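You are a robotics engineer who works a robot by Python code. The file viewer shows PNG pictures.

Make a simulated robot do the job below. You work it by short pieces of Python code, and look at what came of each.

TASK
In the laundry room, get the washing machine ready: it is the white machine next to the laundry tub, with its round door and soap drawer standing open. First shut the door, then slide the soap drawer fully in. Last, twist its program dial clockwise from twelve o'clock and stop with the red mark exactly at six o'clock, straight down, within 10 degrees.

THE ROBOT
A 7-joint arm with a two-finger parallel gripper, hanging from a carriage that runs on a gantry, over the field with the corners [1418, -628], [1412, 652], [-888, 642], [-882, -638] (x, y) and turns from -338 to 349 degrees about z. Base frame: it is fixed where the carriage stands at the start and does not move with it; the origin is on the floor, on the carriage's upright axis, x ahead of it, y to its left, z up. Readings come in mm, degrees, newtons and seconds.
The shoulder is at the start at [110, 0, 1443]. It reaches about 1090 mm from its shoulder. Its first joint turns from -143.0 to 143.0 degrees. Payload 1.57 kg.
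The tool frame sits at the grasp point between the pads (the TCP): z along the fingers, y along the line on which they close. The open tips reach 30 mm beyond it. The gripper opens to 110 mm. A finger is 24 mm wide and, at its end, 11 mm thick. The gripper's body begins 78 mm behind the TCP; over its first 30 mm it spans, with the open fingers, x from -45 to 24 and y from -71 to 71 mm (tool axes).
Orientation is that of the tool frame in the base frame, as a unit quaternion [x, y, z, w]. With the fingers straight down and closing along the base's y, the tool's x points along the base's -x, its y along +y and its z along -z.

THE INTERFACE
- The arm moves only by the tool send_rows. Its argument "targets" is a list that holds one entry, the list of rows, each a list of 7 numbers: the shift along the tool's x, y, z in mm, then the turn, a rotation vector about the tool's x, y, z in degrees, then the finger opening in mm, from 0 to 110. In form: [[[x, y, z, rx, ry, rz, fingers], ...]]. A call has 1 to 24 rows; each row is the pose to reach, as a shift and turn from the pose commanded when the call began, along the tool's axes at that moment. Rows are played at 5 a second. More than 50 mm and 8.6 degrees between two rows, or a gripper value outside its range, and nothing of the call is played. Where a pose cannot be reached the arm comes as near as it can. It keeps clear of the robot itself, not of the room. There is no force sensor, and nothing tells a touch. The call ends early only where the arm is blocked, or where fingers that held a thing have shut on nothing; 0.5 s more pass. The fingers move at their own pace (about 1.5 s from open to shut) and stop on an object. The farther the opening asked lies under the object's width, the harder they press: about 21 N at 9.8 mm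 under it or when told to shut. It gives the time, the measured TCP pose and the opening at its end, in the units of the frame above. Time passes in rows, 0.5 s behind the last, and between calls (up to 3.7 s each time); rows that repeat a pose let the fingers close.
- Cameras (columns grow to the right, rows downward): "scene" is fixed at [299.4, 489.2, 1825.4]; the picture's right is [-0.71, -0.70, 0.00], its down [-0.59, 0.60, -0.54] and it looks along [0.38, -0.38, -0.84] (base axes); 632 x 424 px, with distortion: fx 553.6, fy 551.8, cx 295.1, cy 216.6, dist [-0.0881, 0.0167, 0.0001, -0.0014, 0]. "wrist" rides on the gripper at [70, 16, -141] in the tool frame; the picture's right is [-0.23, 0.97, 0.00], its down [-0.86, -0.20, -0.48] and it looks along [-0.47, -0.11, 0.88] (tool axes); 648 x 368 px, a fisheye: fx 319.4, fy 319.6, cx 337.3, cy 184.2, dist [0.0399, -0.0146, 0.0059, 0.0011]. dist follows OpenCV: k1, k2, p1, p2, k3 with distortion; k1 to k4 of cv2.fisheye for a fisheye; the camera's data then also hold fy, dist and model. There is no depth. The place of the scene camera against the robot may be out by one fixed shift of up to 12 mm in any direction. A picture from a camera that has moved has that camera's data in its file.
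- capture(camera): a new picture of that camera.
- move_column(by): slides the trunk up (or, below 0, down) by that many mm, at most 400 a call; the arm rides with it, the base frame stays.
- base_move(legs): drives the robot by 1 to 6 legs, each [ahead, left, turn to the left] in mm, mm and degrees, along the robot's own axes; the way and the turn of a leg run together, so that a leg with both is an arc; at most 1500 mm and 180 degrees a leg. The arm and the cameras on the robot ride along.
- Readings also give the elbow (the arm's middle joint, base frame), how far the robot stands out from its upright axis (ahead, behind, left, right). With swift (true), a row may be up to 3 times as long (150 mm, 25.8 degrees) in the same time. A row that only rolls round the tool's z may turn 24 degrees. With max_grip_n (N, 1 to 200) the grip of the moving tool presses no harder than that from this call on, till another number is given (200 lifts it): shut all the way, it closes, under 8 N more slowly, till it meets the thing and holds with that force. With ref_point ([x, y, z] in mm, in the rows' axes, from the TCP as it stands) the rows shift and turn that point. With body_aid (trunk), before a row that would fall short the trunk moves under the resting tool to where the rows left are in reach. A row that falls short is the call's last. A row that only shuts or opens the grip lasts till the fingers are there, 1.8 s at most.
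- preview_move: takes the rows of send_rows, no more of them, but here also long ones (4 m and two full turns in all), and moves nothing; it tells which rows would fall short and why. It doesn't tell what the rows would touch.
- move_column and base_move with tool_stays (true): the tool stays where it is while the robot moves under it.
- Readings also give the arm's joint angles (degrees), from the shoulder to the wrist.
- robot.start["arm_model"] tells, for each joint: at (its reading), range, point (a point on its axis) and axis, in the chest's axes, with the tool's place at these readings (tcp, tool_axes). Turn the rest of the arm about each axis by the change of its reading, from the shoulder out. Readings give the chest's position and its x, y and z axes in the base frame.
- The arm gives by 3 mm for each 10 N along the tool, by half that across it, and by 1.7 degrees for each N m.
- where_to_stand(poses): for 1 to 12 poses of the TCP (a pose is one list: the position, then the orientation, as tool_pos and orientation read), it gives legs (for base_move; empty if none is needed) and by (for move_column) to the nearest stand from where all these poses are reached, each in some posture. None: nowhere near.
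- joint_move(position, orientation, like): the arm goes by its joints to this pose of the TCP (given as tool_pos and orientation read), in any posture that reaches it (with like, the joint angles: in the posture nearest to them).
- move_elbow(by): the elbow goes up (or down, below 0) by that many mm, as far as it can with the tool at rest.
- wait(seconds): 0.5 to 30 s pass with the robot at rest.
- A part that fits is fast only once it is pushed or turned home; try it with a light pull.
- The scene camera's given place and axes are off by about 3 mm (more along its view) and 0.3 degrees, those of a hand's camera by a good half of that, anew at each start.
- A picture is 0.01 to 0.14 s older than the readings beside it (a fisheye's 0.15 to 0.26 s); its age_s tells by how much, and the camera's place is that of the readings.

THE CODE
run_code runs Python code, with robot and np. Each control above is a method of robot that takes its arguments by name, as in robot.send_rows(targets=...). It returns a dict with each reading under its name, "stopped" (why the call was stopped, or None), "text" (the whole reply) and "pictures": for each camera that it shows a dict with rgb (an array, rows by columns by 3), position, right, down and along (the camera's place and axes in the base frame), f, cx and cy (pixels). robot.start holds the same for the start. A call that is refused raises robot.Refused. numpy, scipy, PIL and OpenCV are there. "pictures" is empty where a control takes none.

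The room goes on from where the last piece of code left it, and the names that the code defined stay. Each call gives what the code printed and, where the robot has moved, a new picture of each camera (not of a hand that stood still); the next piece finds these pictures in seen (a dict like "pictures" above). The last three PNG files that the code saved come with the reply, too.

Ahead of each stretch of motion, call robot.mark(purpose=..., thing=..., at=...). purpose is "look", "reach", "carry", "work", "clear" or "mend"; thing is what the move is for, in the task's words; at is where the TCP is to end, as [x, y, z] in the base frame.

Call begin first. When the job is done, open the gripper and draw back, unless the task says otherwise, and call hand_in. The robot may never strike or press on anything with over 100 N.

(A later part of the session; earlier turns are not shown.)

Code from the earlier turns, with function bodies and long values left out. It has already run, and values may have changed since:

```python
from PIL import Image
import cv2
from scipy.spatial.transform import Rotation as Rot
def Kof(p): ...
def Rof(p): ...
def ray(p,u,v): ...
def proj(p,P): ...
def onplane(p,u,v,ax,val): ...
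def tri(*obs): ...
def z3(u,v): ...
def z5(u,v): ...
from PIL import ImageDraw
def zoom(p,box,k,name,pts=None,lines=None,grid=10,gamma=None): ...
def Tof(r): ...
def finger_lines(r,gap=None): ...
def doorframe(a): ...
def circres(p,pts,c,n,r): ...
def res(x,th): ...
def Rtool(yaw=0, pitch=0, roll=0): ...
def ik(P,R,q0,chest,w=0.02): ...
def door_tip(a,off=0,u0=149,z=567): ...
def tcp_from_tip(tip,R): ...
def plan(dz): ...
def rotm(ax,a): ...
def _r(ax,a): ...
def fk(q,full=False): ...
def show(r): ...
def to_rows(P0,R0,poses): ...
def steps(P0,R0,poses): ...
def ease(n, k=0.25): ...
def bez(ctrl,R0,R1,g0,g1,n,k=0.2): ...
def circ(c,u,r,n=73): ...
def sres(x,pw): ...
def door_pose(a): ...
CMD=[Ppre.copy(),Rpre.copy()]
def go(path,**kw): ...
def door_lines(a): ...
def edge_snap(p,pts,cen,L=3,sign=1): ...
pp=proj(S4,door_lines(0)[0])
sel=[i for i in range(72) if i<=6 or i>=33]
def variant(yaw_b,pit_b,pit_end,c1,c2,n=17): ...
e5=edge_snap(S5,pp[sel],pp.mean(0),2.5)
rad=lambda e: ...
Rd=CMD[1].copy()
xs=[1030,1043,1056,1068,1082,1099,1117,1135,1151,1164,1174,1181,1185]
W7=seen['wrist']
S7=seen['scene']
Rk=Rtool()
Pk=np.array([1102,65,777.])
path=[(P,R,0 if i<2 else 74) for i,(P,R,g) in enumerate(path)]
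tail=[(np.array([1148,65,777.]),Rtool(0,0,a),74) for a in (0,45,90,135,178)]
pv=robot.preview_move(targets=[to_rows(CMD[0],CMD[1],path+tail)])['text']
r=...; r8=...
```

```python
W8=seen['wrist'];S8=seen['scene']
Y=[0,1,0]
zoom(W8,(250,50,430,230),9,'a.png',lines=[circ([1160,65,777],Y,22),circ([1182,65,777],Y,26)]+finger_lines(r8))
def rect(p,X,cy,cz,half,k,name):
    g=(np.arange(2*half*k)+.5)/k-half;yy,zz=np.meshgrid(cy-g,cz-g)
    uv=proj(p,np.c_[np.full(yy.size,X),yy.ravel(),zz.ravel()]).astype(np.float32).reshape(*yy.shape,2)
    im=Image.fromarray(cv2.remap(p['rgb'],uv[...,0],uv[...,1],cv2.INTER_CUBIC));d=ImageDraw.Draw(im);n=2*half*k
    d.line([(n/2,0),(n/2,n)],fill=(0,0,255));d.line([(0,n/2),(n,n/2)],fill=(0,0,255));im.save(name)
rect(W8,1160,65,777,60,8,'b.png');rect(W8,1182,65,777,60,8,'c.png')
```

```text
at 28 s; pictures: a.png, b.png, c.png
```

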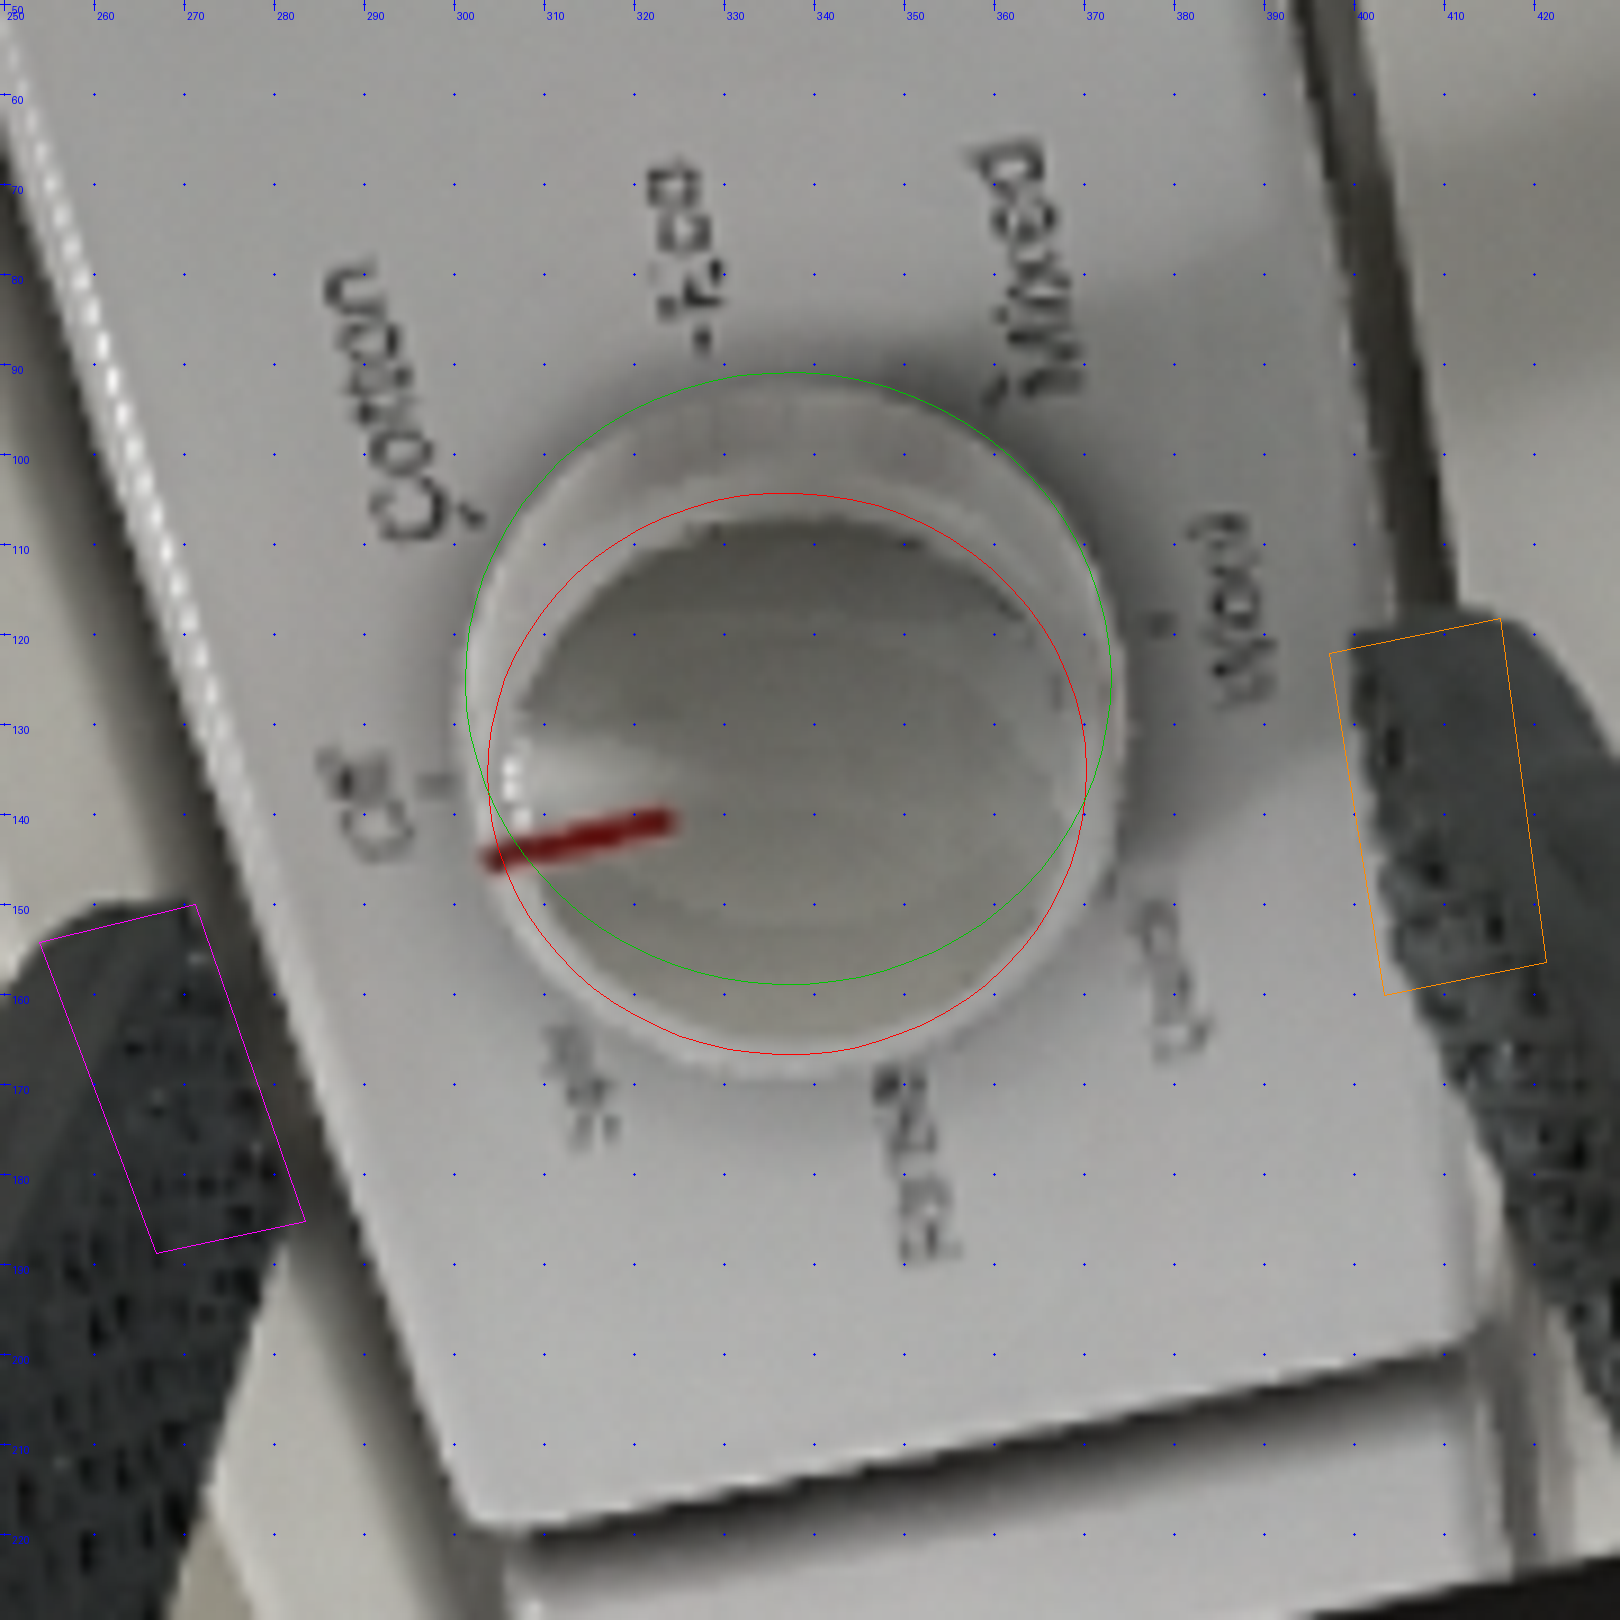

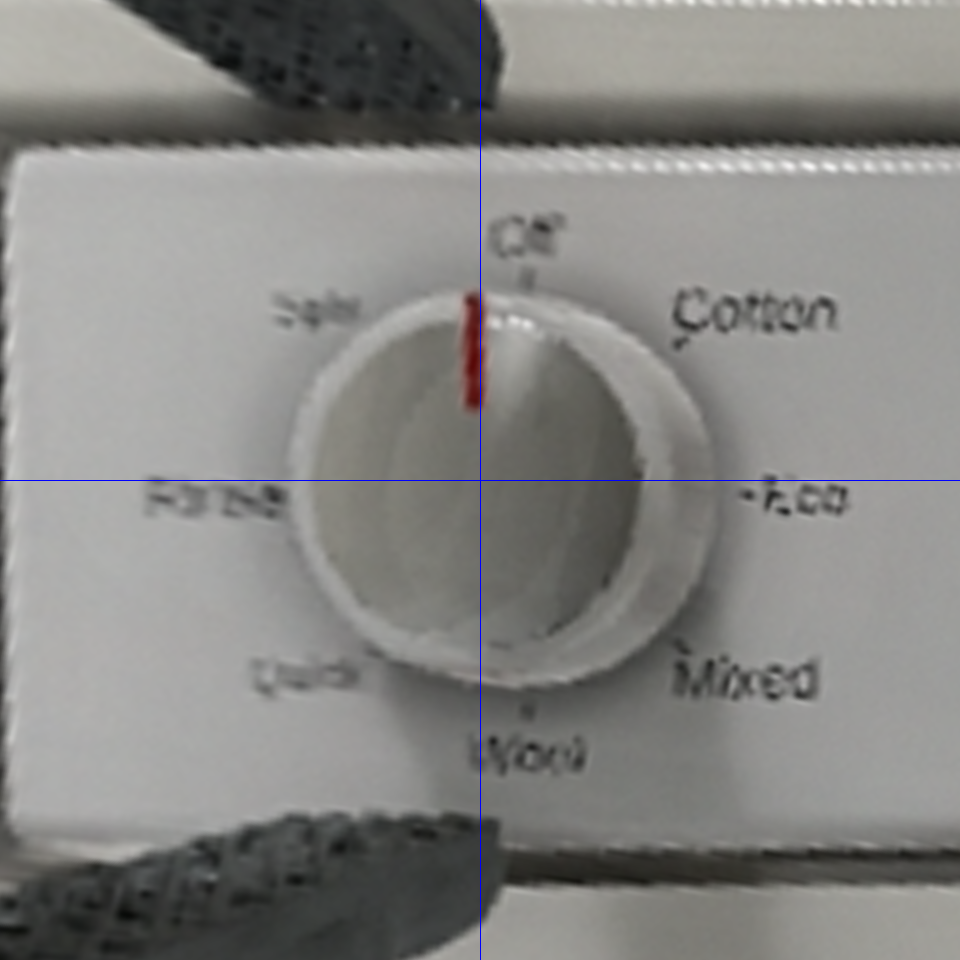

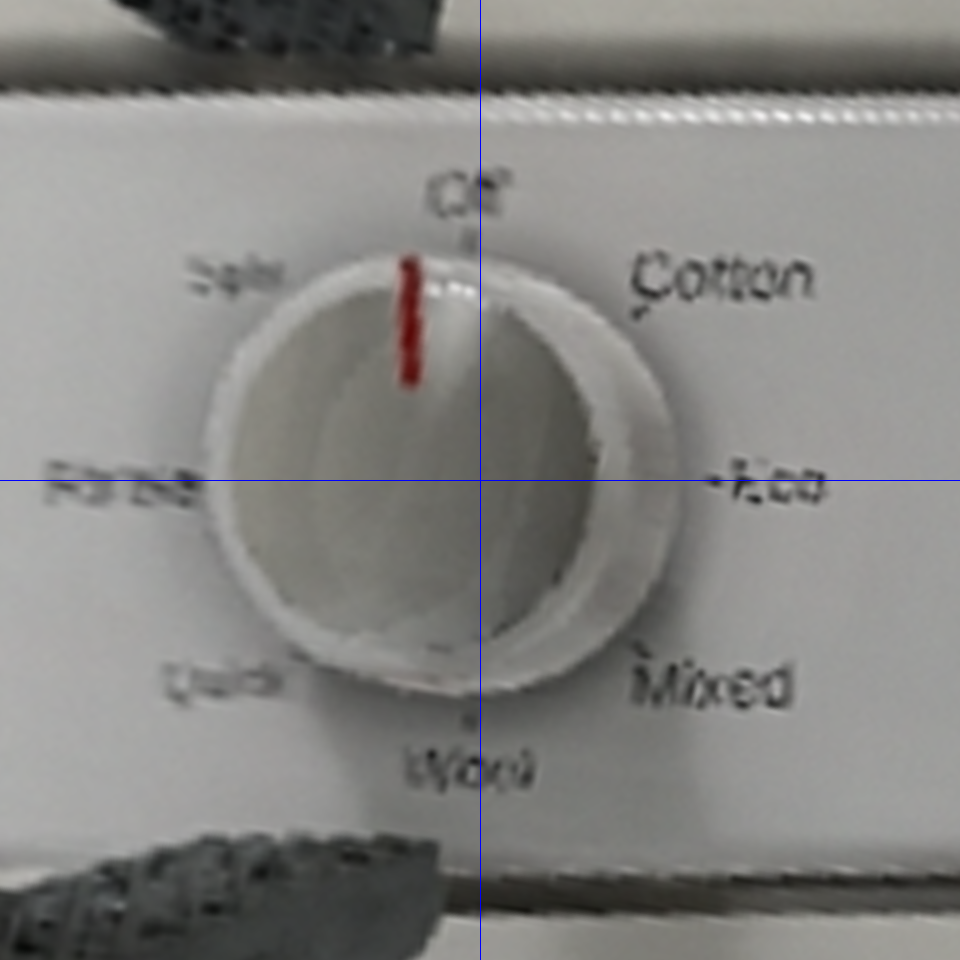

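```python
Pg=np.array([1148,66,777.6])
robot.mark(purpose='reach',thing='program dial',at=[float(v) for v in Pg])
path=[(Pk+(Pg-Pk)*e,Rk,74) for e in (.2,.5,.8,1)]+[(Pg,Rk,0)]
r=go(path);r9=r
turn=[(Pg,Rtool(0,0,180*min(e,1)),0) for e in ease(14,.2)]
rows=[[0,0,0,0,0,float(180*min(e,1)),0] for e in ease(14,.2)]
print([round(x[5],1) for x in rows]);print(robot.preview_move(targets=[rows])['text'])
```

```text
{'stopped': None, 'time_s': 31.0, 'tool_pos': [1148.3, 67.8, 776.1], 'orientation': [-0.499, 0.498, -0.5, 0.502], 'finger_gap': 51.5, 'joint angles': [-25.0, 10.9, 28.7, 17.5, 31.1, -7.2, -73.0], 'elbow': [670.7, 47.2, 711.8], 'chest position': [235.9, 136.5, 977.1], 'robot x, y, heading': [236.1, 140.5, -0.5]}
cmd [1148.    66.   777.6] err [ 0.3  1.8 -1.5] [ 0.1 -0.3  0.2]
[2.9, 11.5, 25.8, 41.8, 57.9, 73.9, 90.0, 106.1, 122.1, 138.2, 154.2, 168.5, 177.1, 180.0]
every row is in reach
at 31 s; pictures: scene, wrist
```

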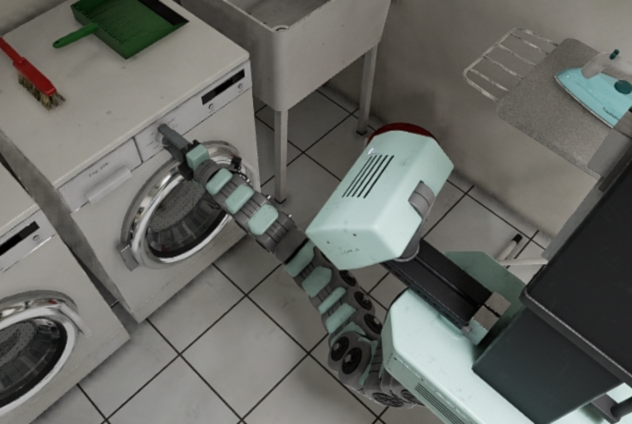

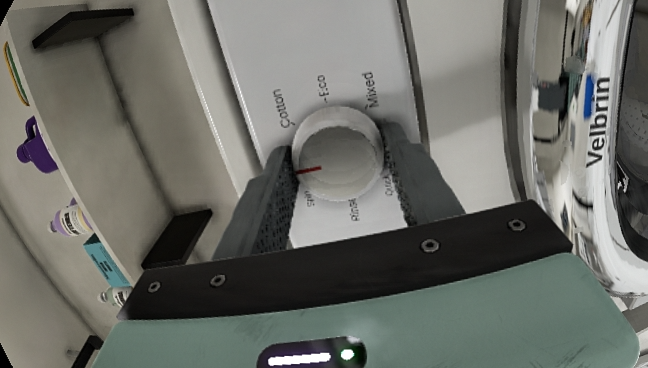

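```python
W9=seen['wrist']
def markang(p,X=1160):
    a=p['rgb'].astype(float);m=(a[...,0]>1.6*a[...,1])&(a[...,0]>1.6*a[...,2])&(a[...,0]>45)
    cu,cv_=proj(p,[X,66,777])[0];vs,us=np.nonzero(m);k=np.hypot(us-cu,vs-cv_)<55
    Q=np.array([onplane(p,u,v,0,X) for u,v in zip(us[k],vs[k])]);mu=Q.mean(0);d=np.linalg.svd(Q-mu)[2][0]
    if d@(mu-[X,66,777])<0:d=-d
    return mu,round(float(np.degrees(np.arctan2(-d[1],d[2]))%360),1),len(Q)
print(markang(W8),markang(W9))
P,R=Tof(r9)
zoom(W9,(250,70,430,240),8,'a.png',lines=[circ(P+12*R[:,2],Y,21),circ(P+34*R[:,2],Y,26)]+finger_lines(r9))
```

```text
(array([1160. ,   65.7,  792.8]), 359.6, 58) (array([1160. ,   66.7,  791.2]), 358.8, 53)
at 31 s; pictures: a.png
```

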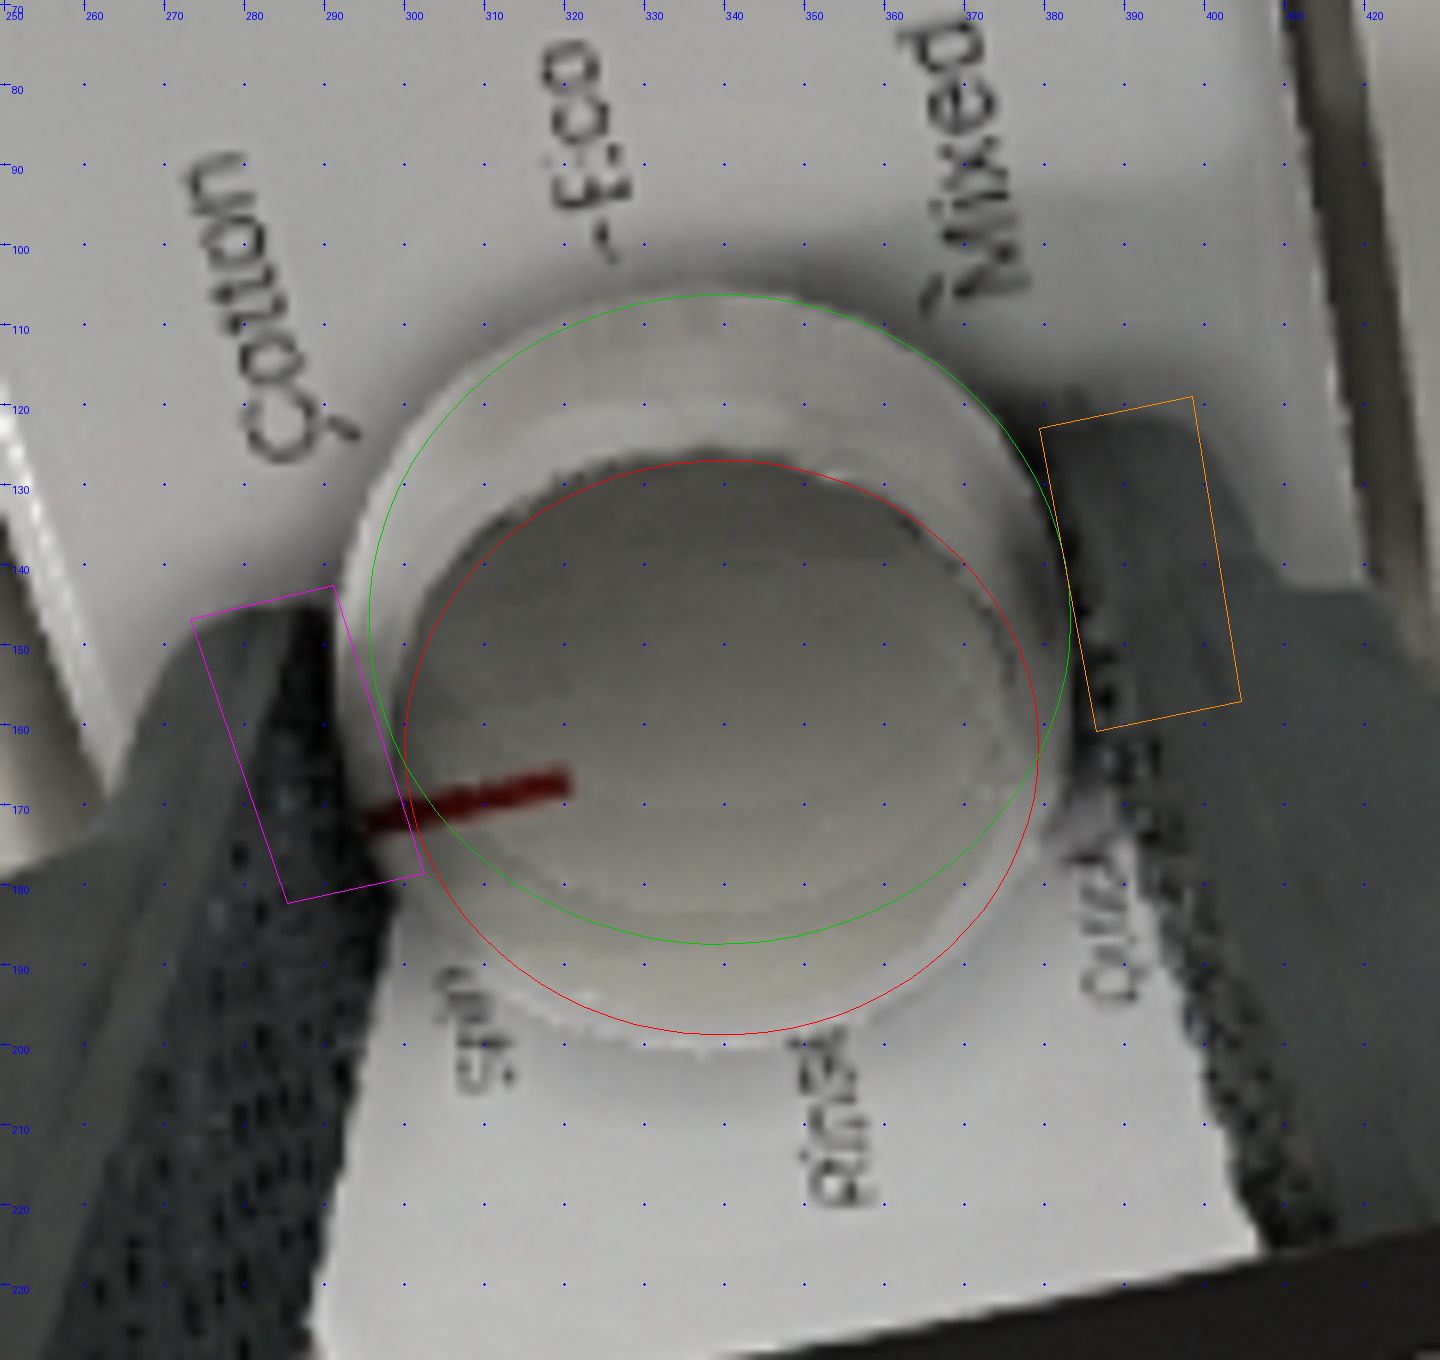

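```python
robot.mark(purpose='work',thing='program dial',at=[float(v) for v in Pg])
r=robot.send_rows(targets=[rows]);show(r);r10=r
CMD[1]=Rtool(0,0,180)
P,R=Tof(r);print(Rot.from_matrix(CMD[1].T@R).as_rotvec(degrees=True))
```

```text
{'stopped': None, 'time_s': 34.0, 'tool_pos': [1146.3, 66.0, 776.5], 'orientation': [0.502, 0.498, 0.499, 0.501], 'finger_gap': 51.2, 'joint angles': [31.4, 11.5, -22.8, 19.4, 2.4, -11.0, 52.0], 'elbow': [687.9, 133.3, 694.8], 'chest position': [237.5, 136.3, 976.7], 'robot x, y, heading': [236.1, 140.5, -0.5]}
[ 0.  -0.3  0.1]
at 34 s; pictures: scene, wrist
```

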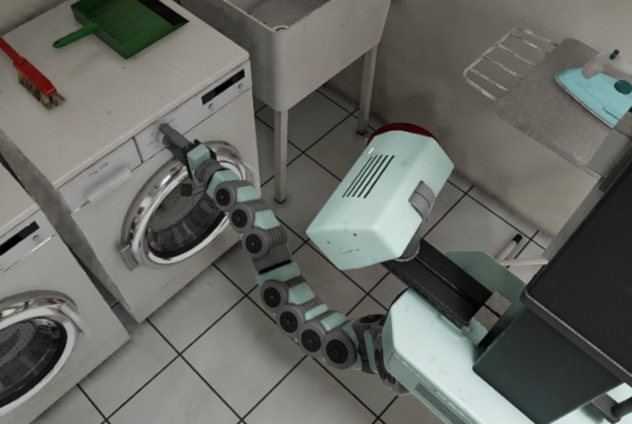

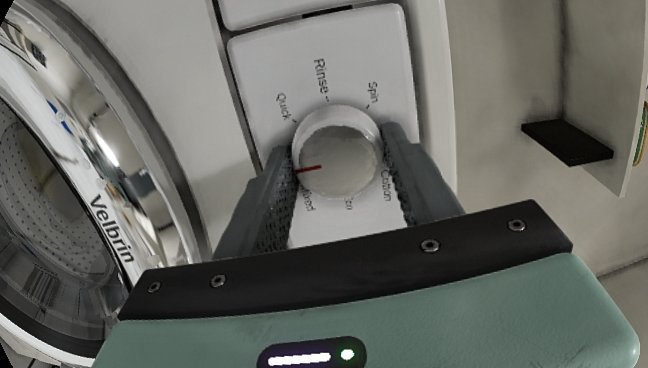

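```python
W10=seen['wrist'];print(markang(W10))
rect(W10,1160,66,777,70,7,'a.png')
zoom(W10,(190,0,470,130),6,'b.png',grid=20)
```

```text
(array([1160. ,   65.2,  762.7]), 179.2, 56)
at 34 s; pictures: a.png, b.png
```

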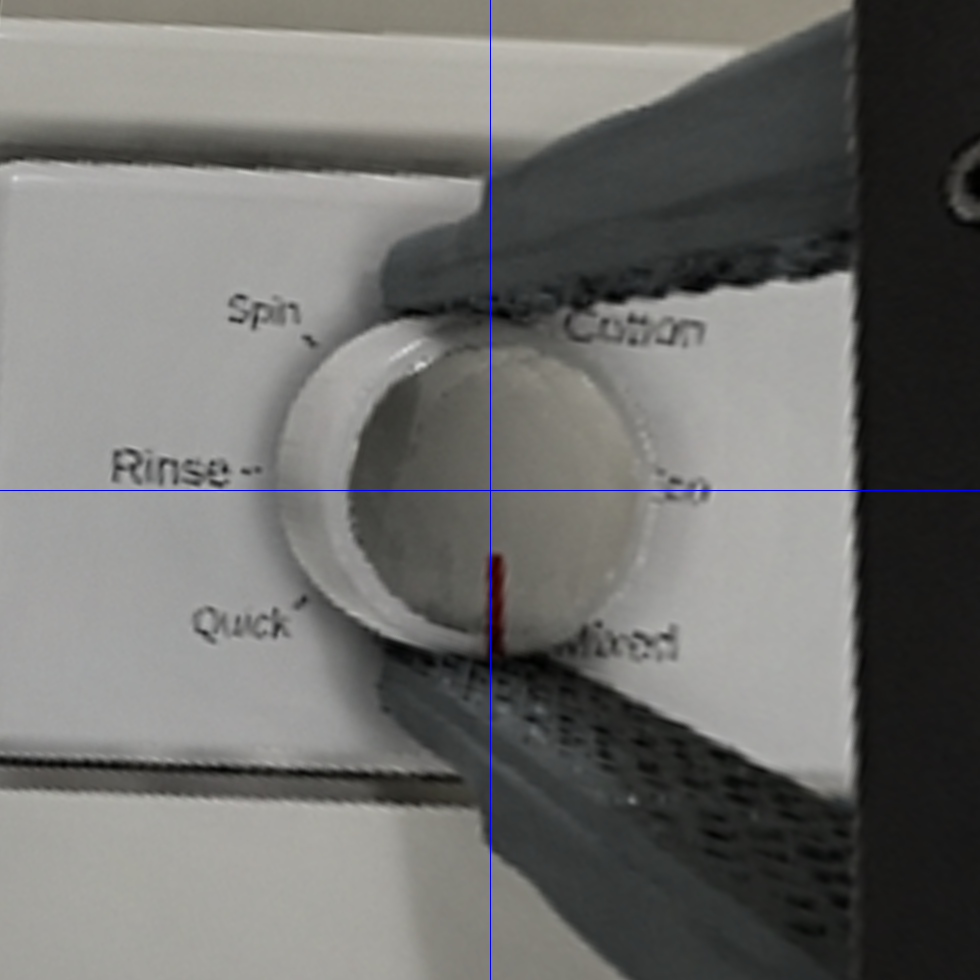

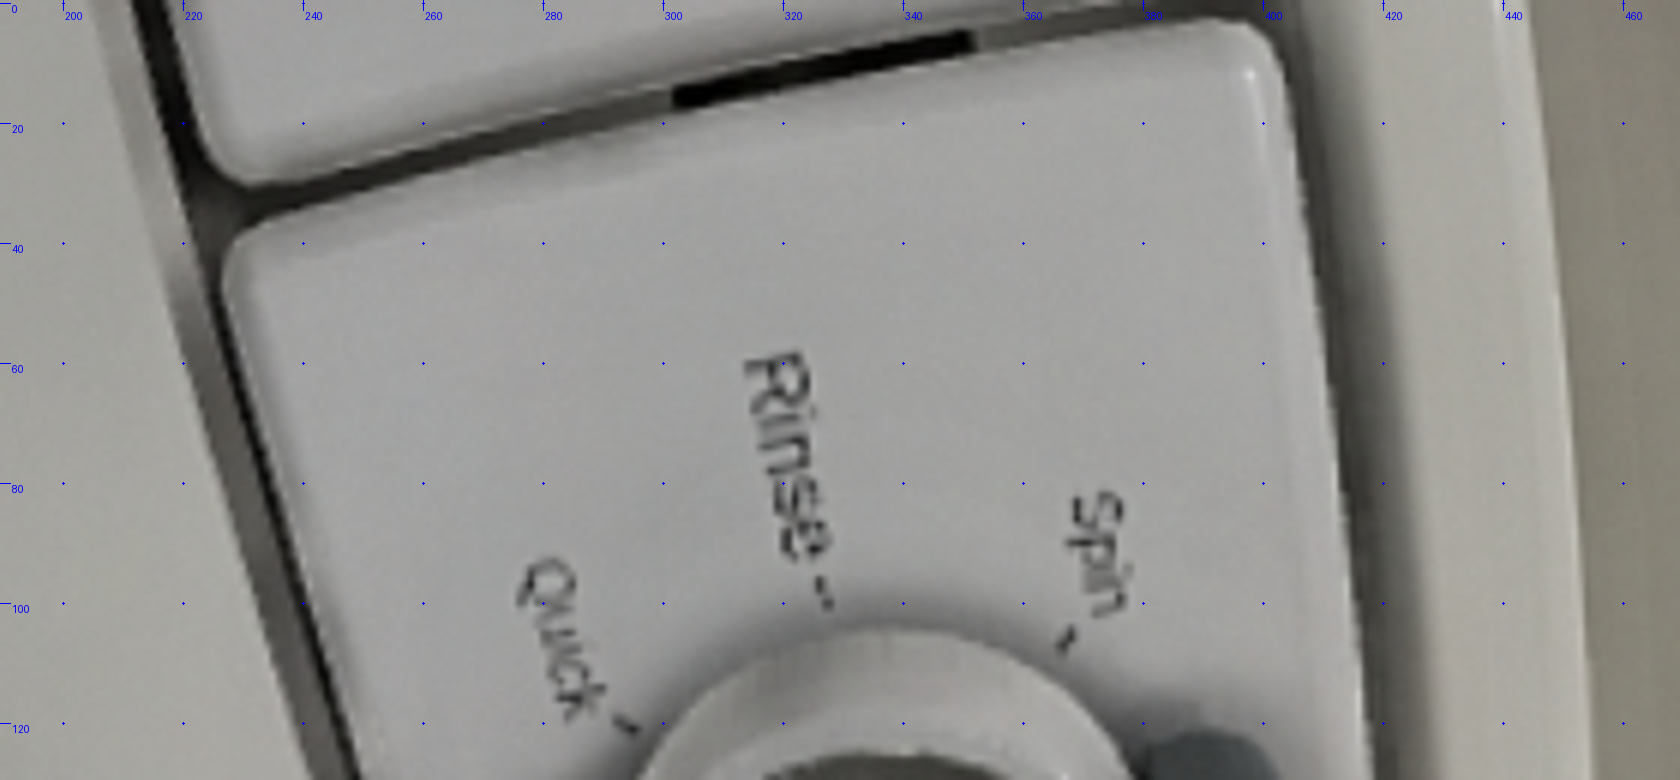

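```python
c_=robot.capture(camera='wrist');W11=c_['pictures']['wrist'];print(c_['text']);print(markang(W11),W10['age_s'],W11['age_s'])
rect(W11,1160,66,777,70,7,'a.png');rect(W9,1160,66,777,70,7,'b.png')
```

```text
taken
(array([1160. ,   65.2,  762.6]), 180.3, 55) 0.177 0.177
at 34 s; pictures: a.png, b.png
```

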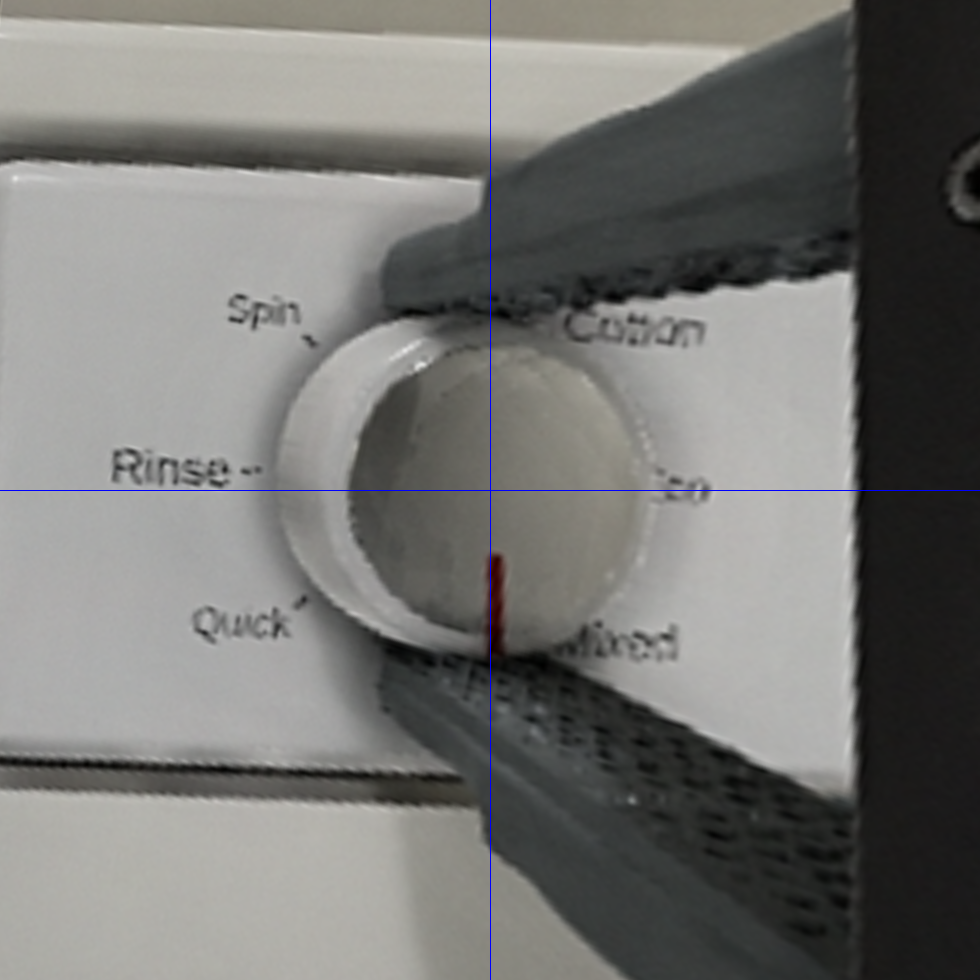

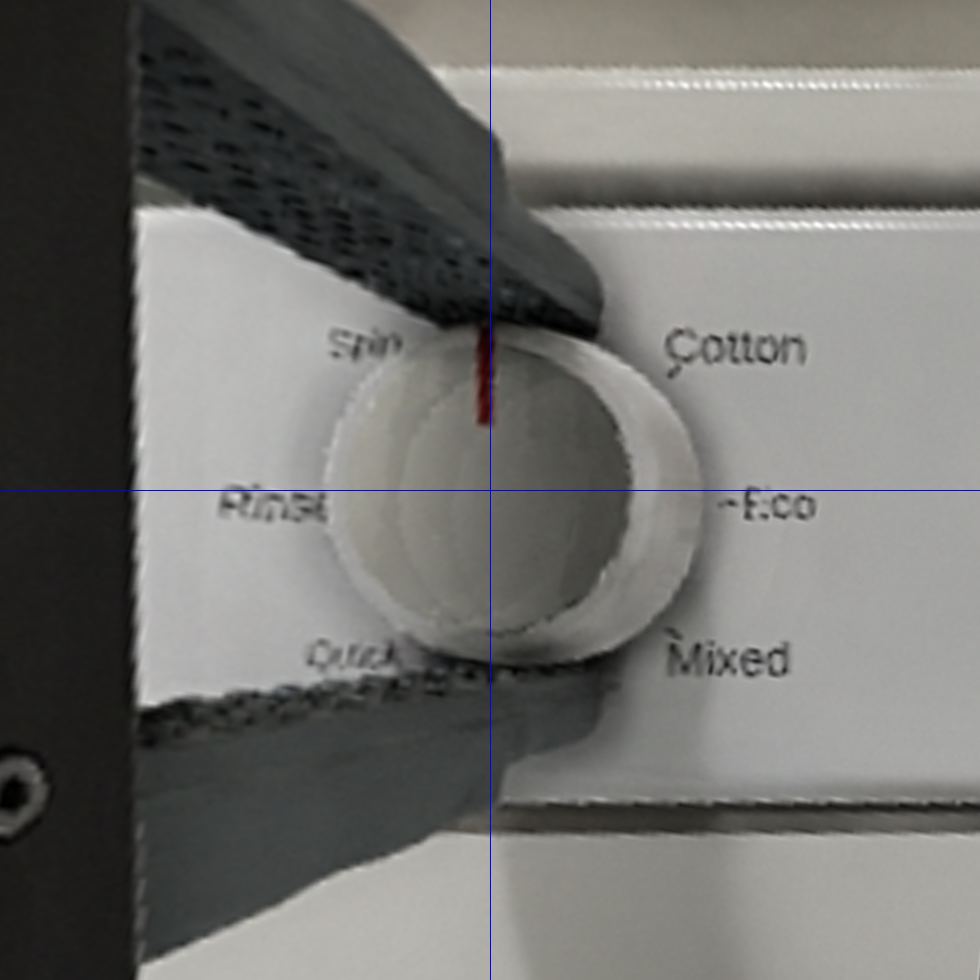

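```python
R=CMD[1].copy();Pe=Pg+[-130,0,0]
path=[(Pg,R,76)]+[(Pg+(Pe-Pg)*e,R,76 if i<2 else 110) for i,e in enumerate(ease(7,.3))]
pv=robot.preview_move(targets=[to_rows(CMD[0],CMD[1],path)])['text'];print(pv)
if pv.startswith('every'):
    robot.mark(purpose='clear',thing='program dial',at=[float(v) for v in Pe])
    r=go(path);r12=r
```

```text
every row is in reach
{'stopped': None, 'time_s': 36.5, 'tool_pos': [1017.7, 65.0, 778.4], 'orientation': [0.5, 0.5, 0.501, 0.499], 'finger_gap': 110.0, 'joint angles': [19.8, 4.9, -23.2, 30.6, 4.7, -19.1, 43.0], 'elbow': [605.9, 184.4, 667.4], 'chest position': [237.8, 137.3, 976.3], 'robot x, y, heading': [236.1, 140.5, -0.5]}
cmd [1018.    66.   777.6] err [-0.3 -1.   0.8] [ 0.1 -0.   0.1]
at 36 s; pictures: scene, wrist
```

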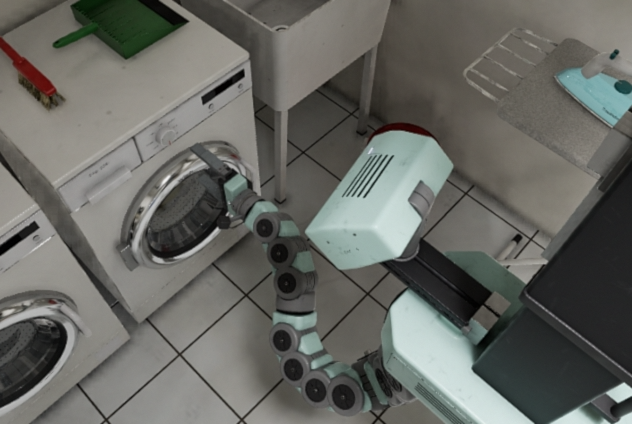

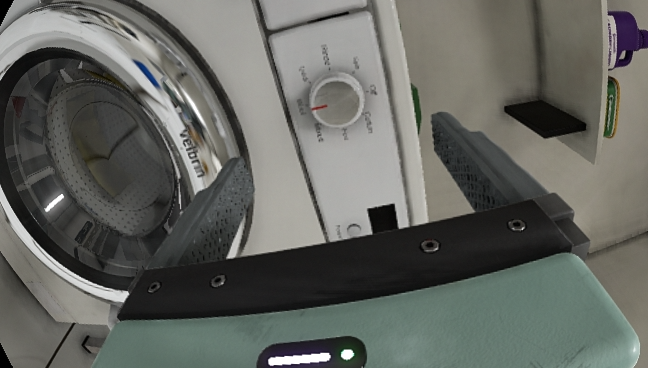

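```python
W12=seen['wrist'];S12=seen['scene'];print(markang(W12))
rect(W12,1160,66,777,100,5,'a.png')
zoom(S12,(45,40,275,280),6,'b.png',lines=door_lines(0)[:1],grid=0)
e12=edge_snap(S12,pp[sel],pp.mean(0),2.5);print('door shift px',np.round(np.median(abs(rad(e12)-rad(e5))),2))
```

```text
(array([1160. ,   67.3,  762.2]), 179.3, 31)
door shift px 0.25
at 36 s; pictures: a.png, b.png
```

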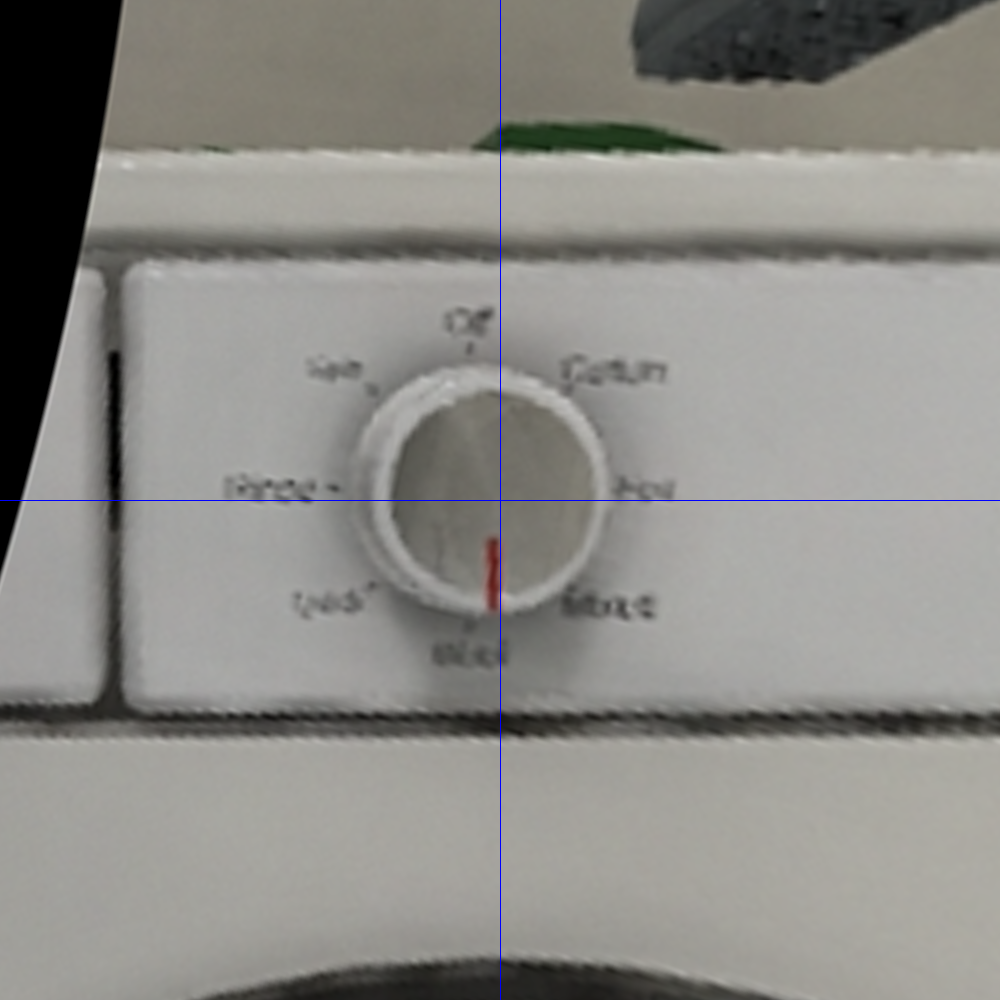

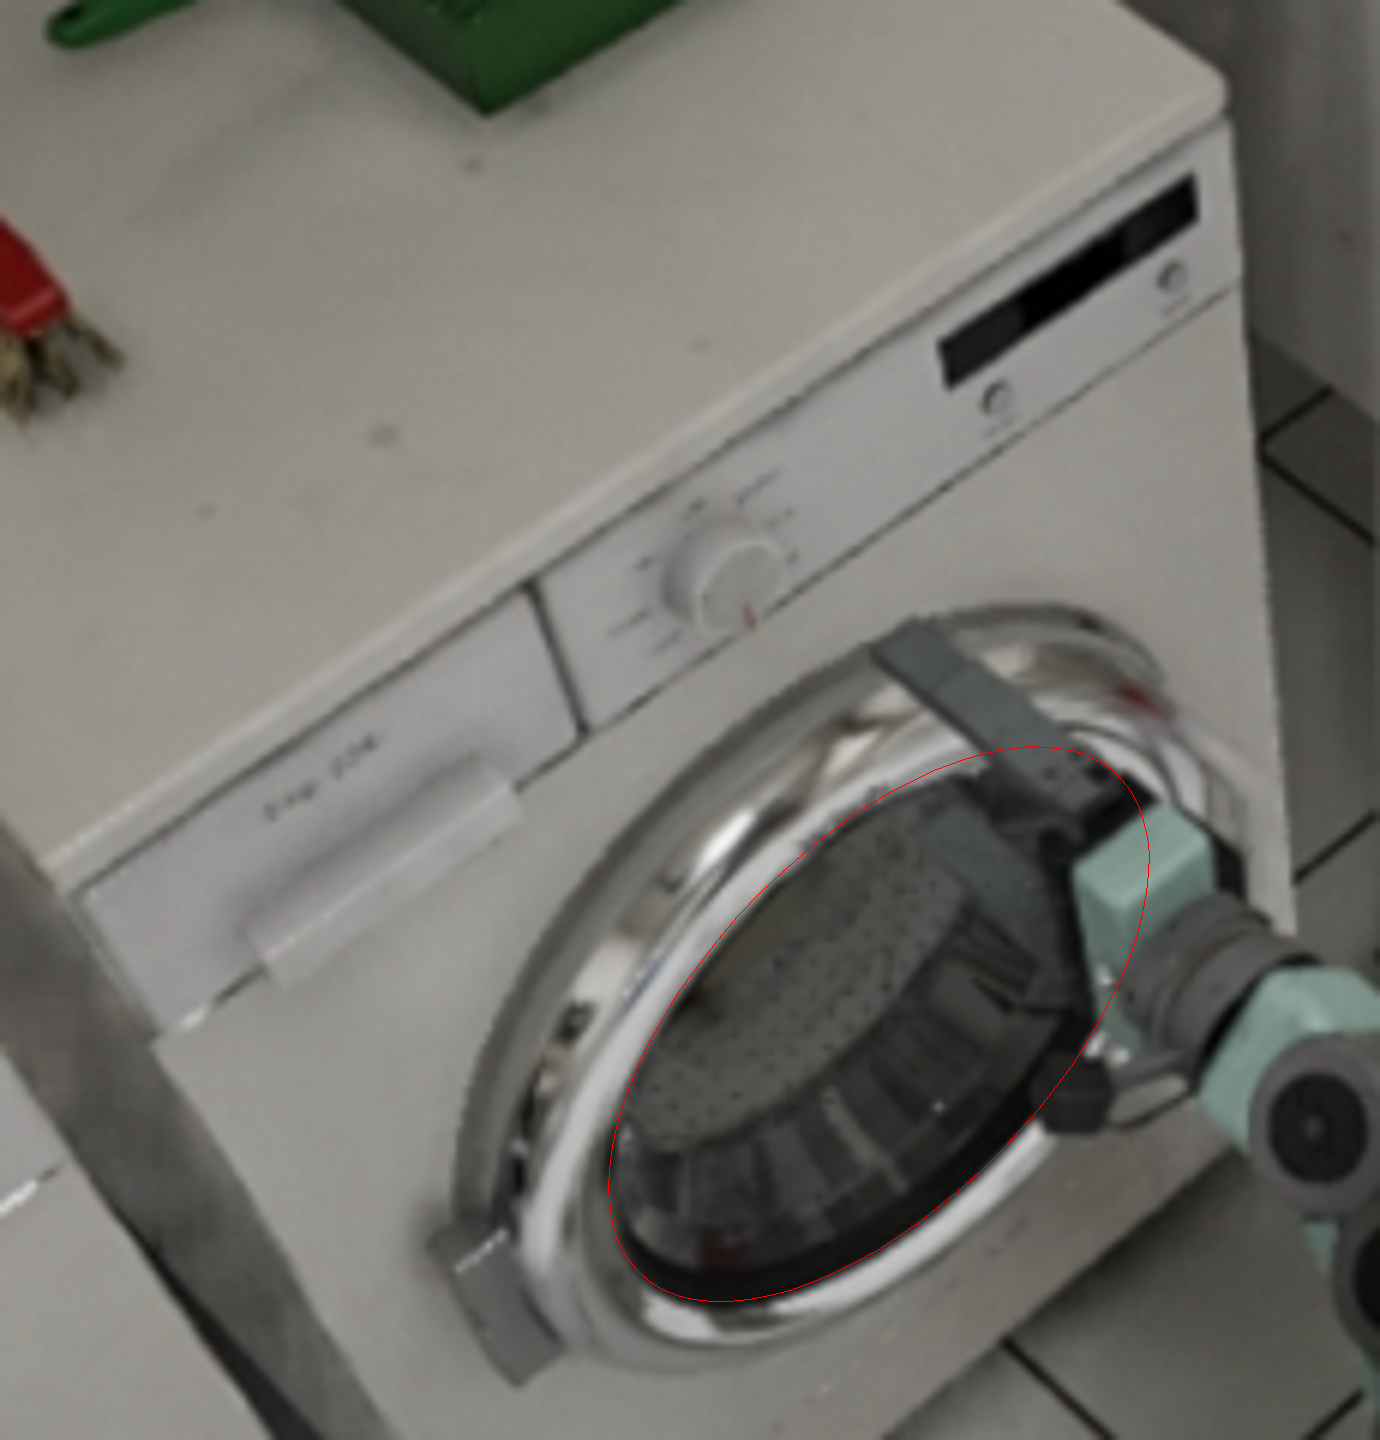

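Request:
hand_in()

```text
Handed in.
```

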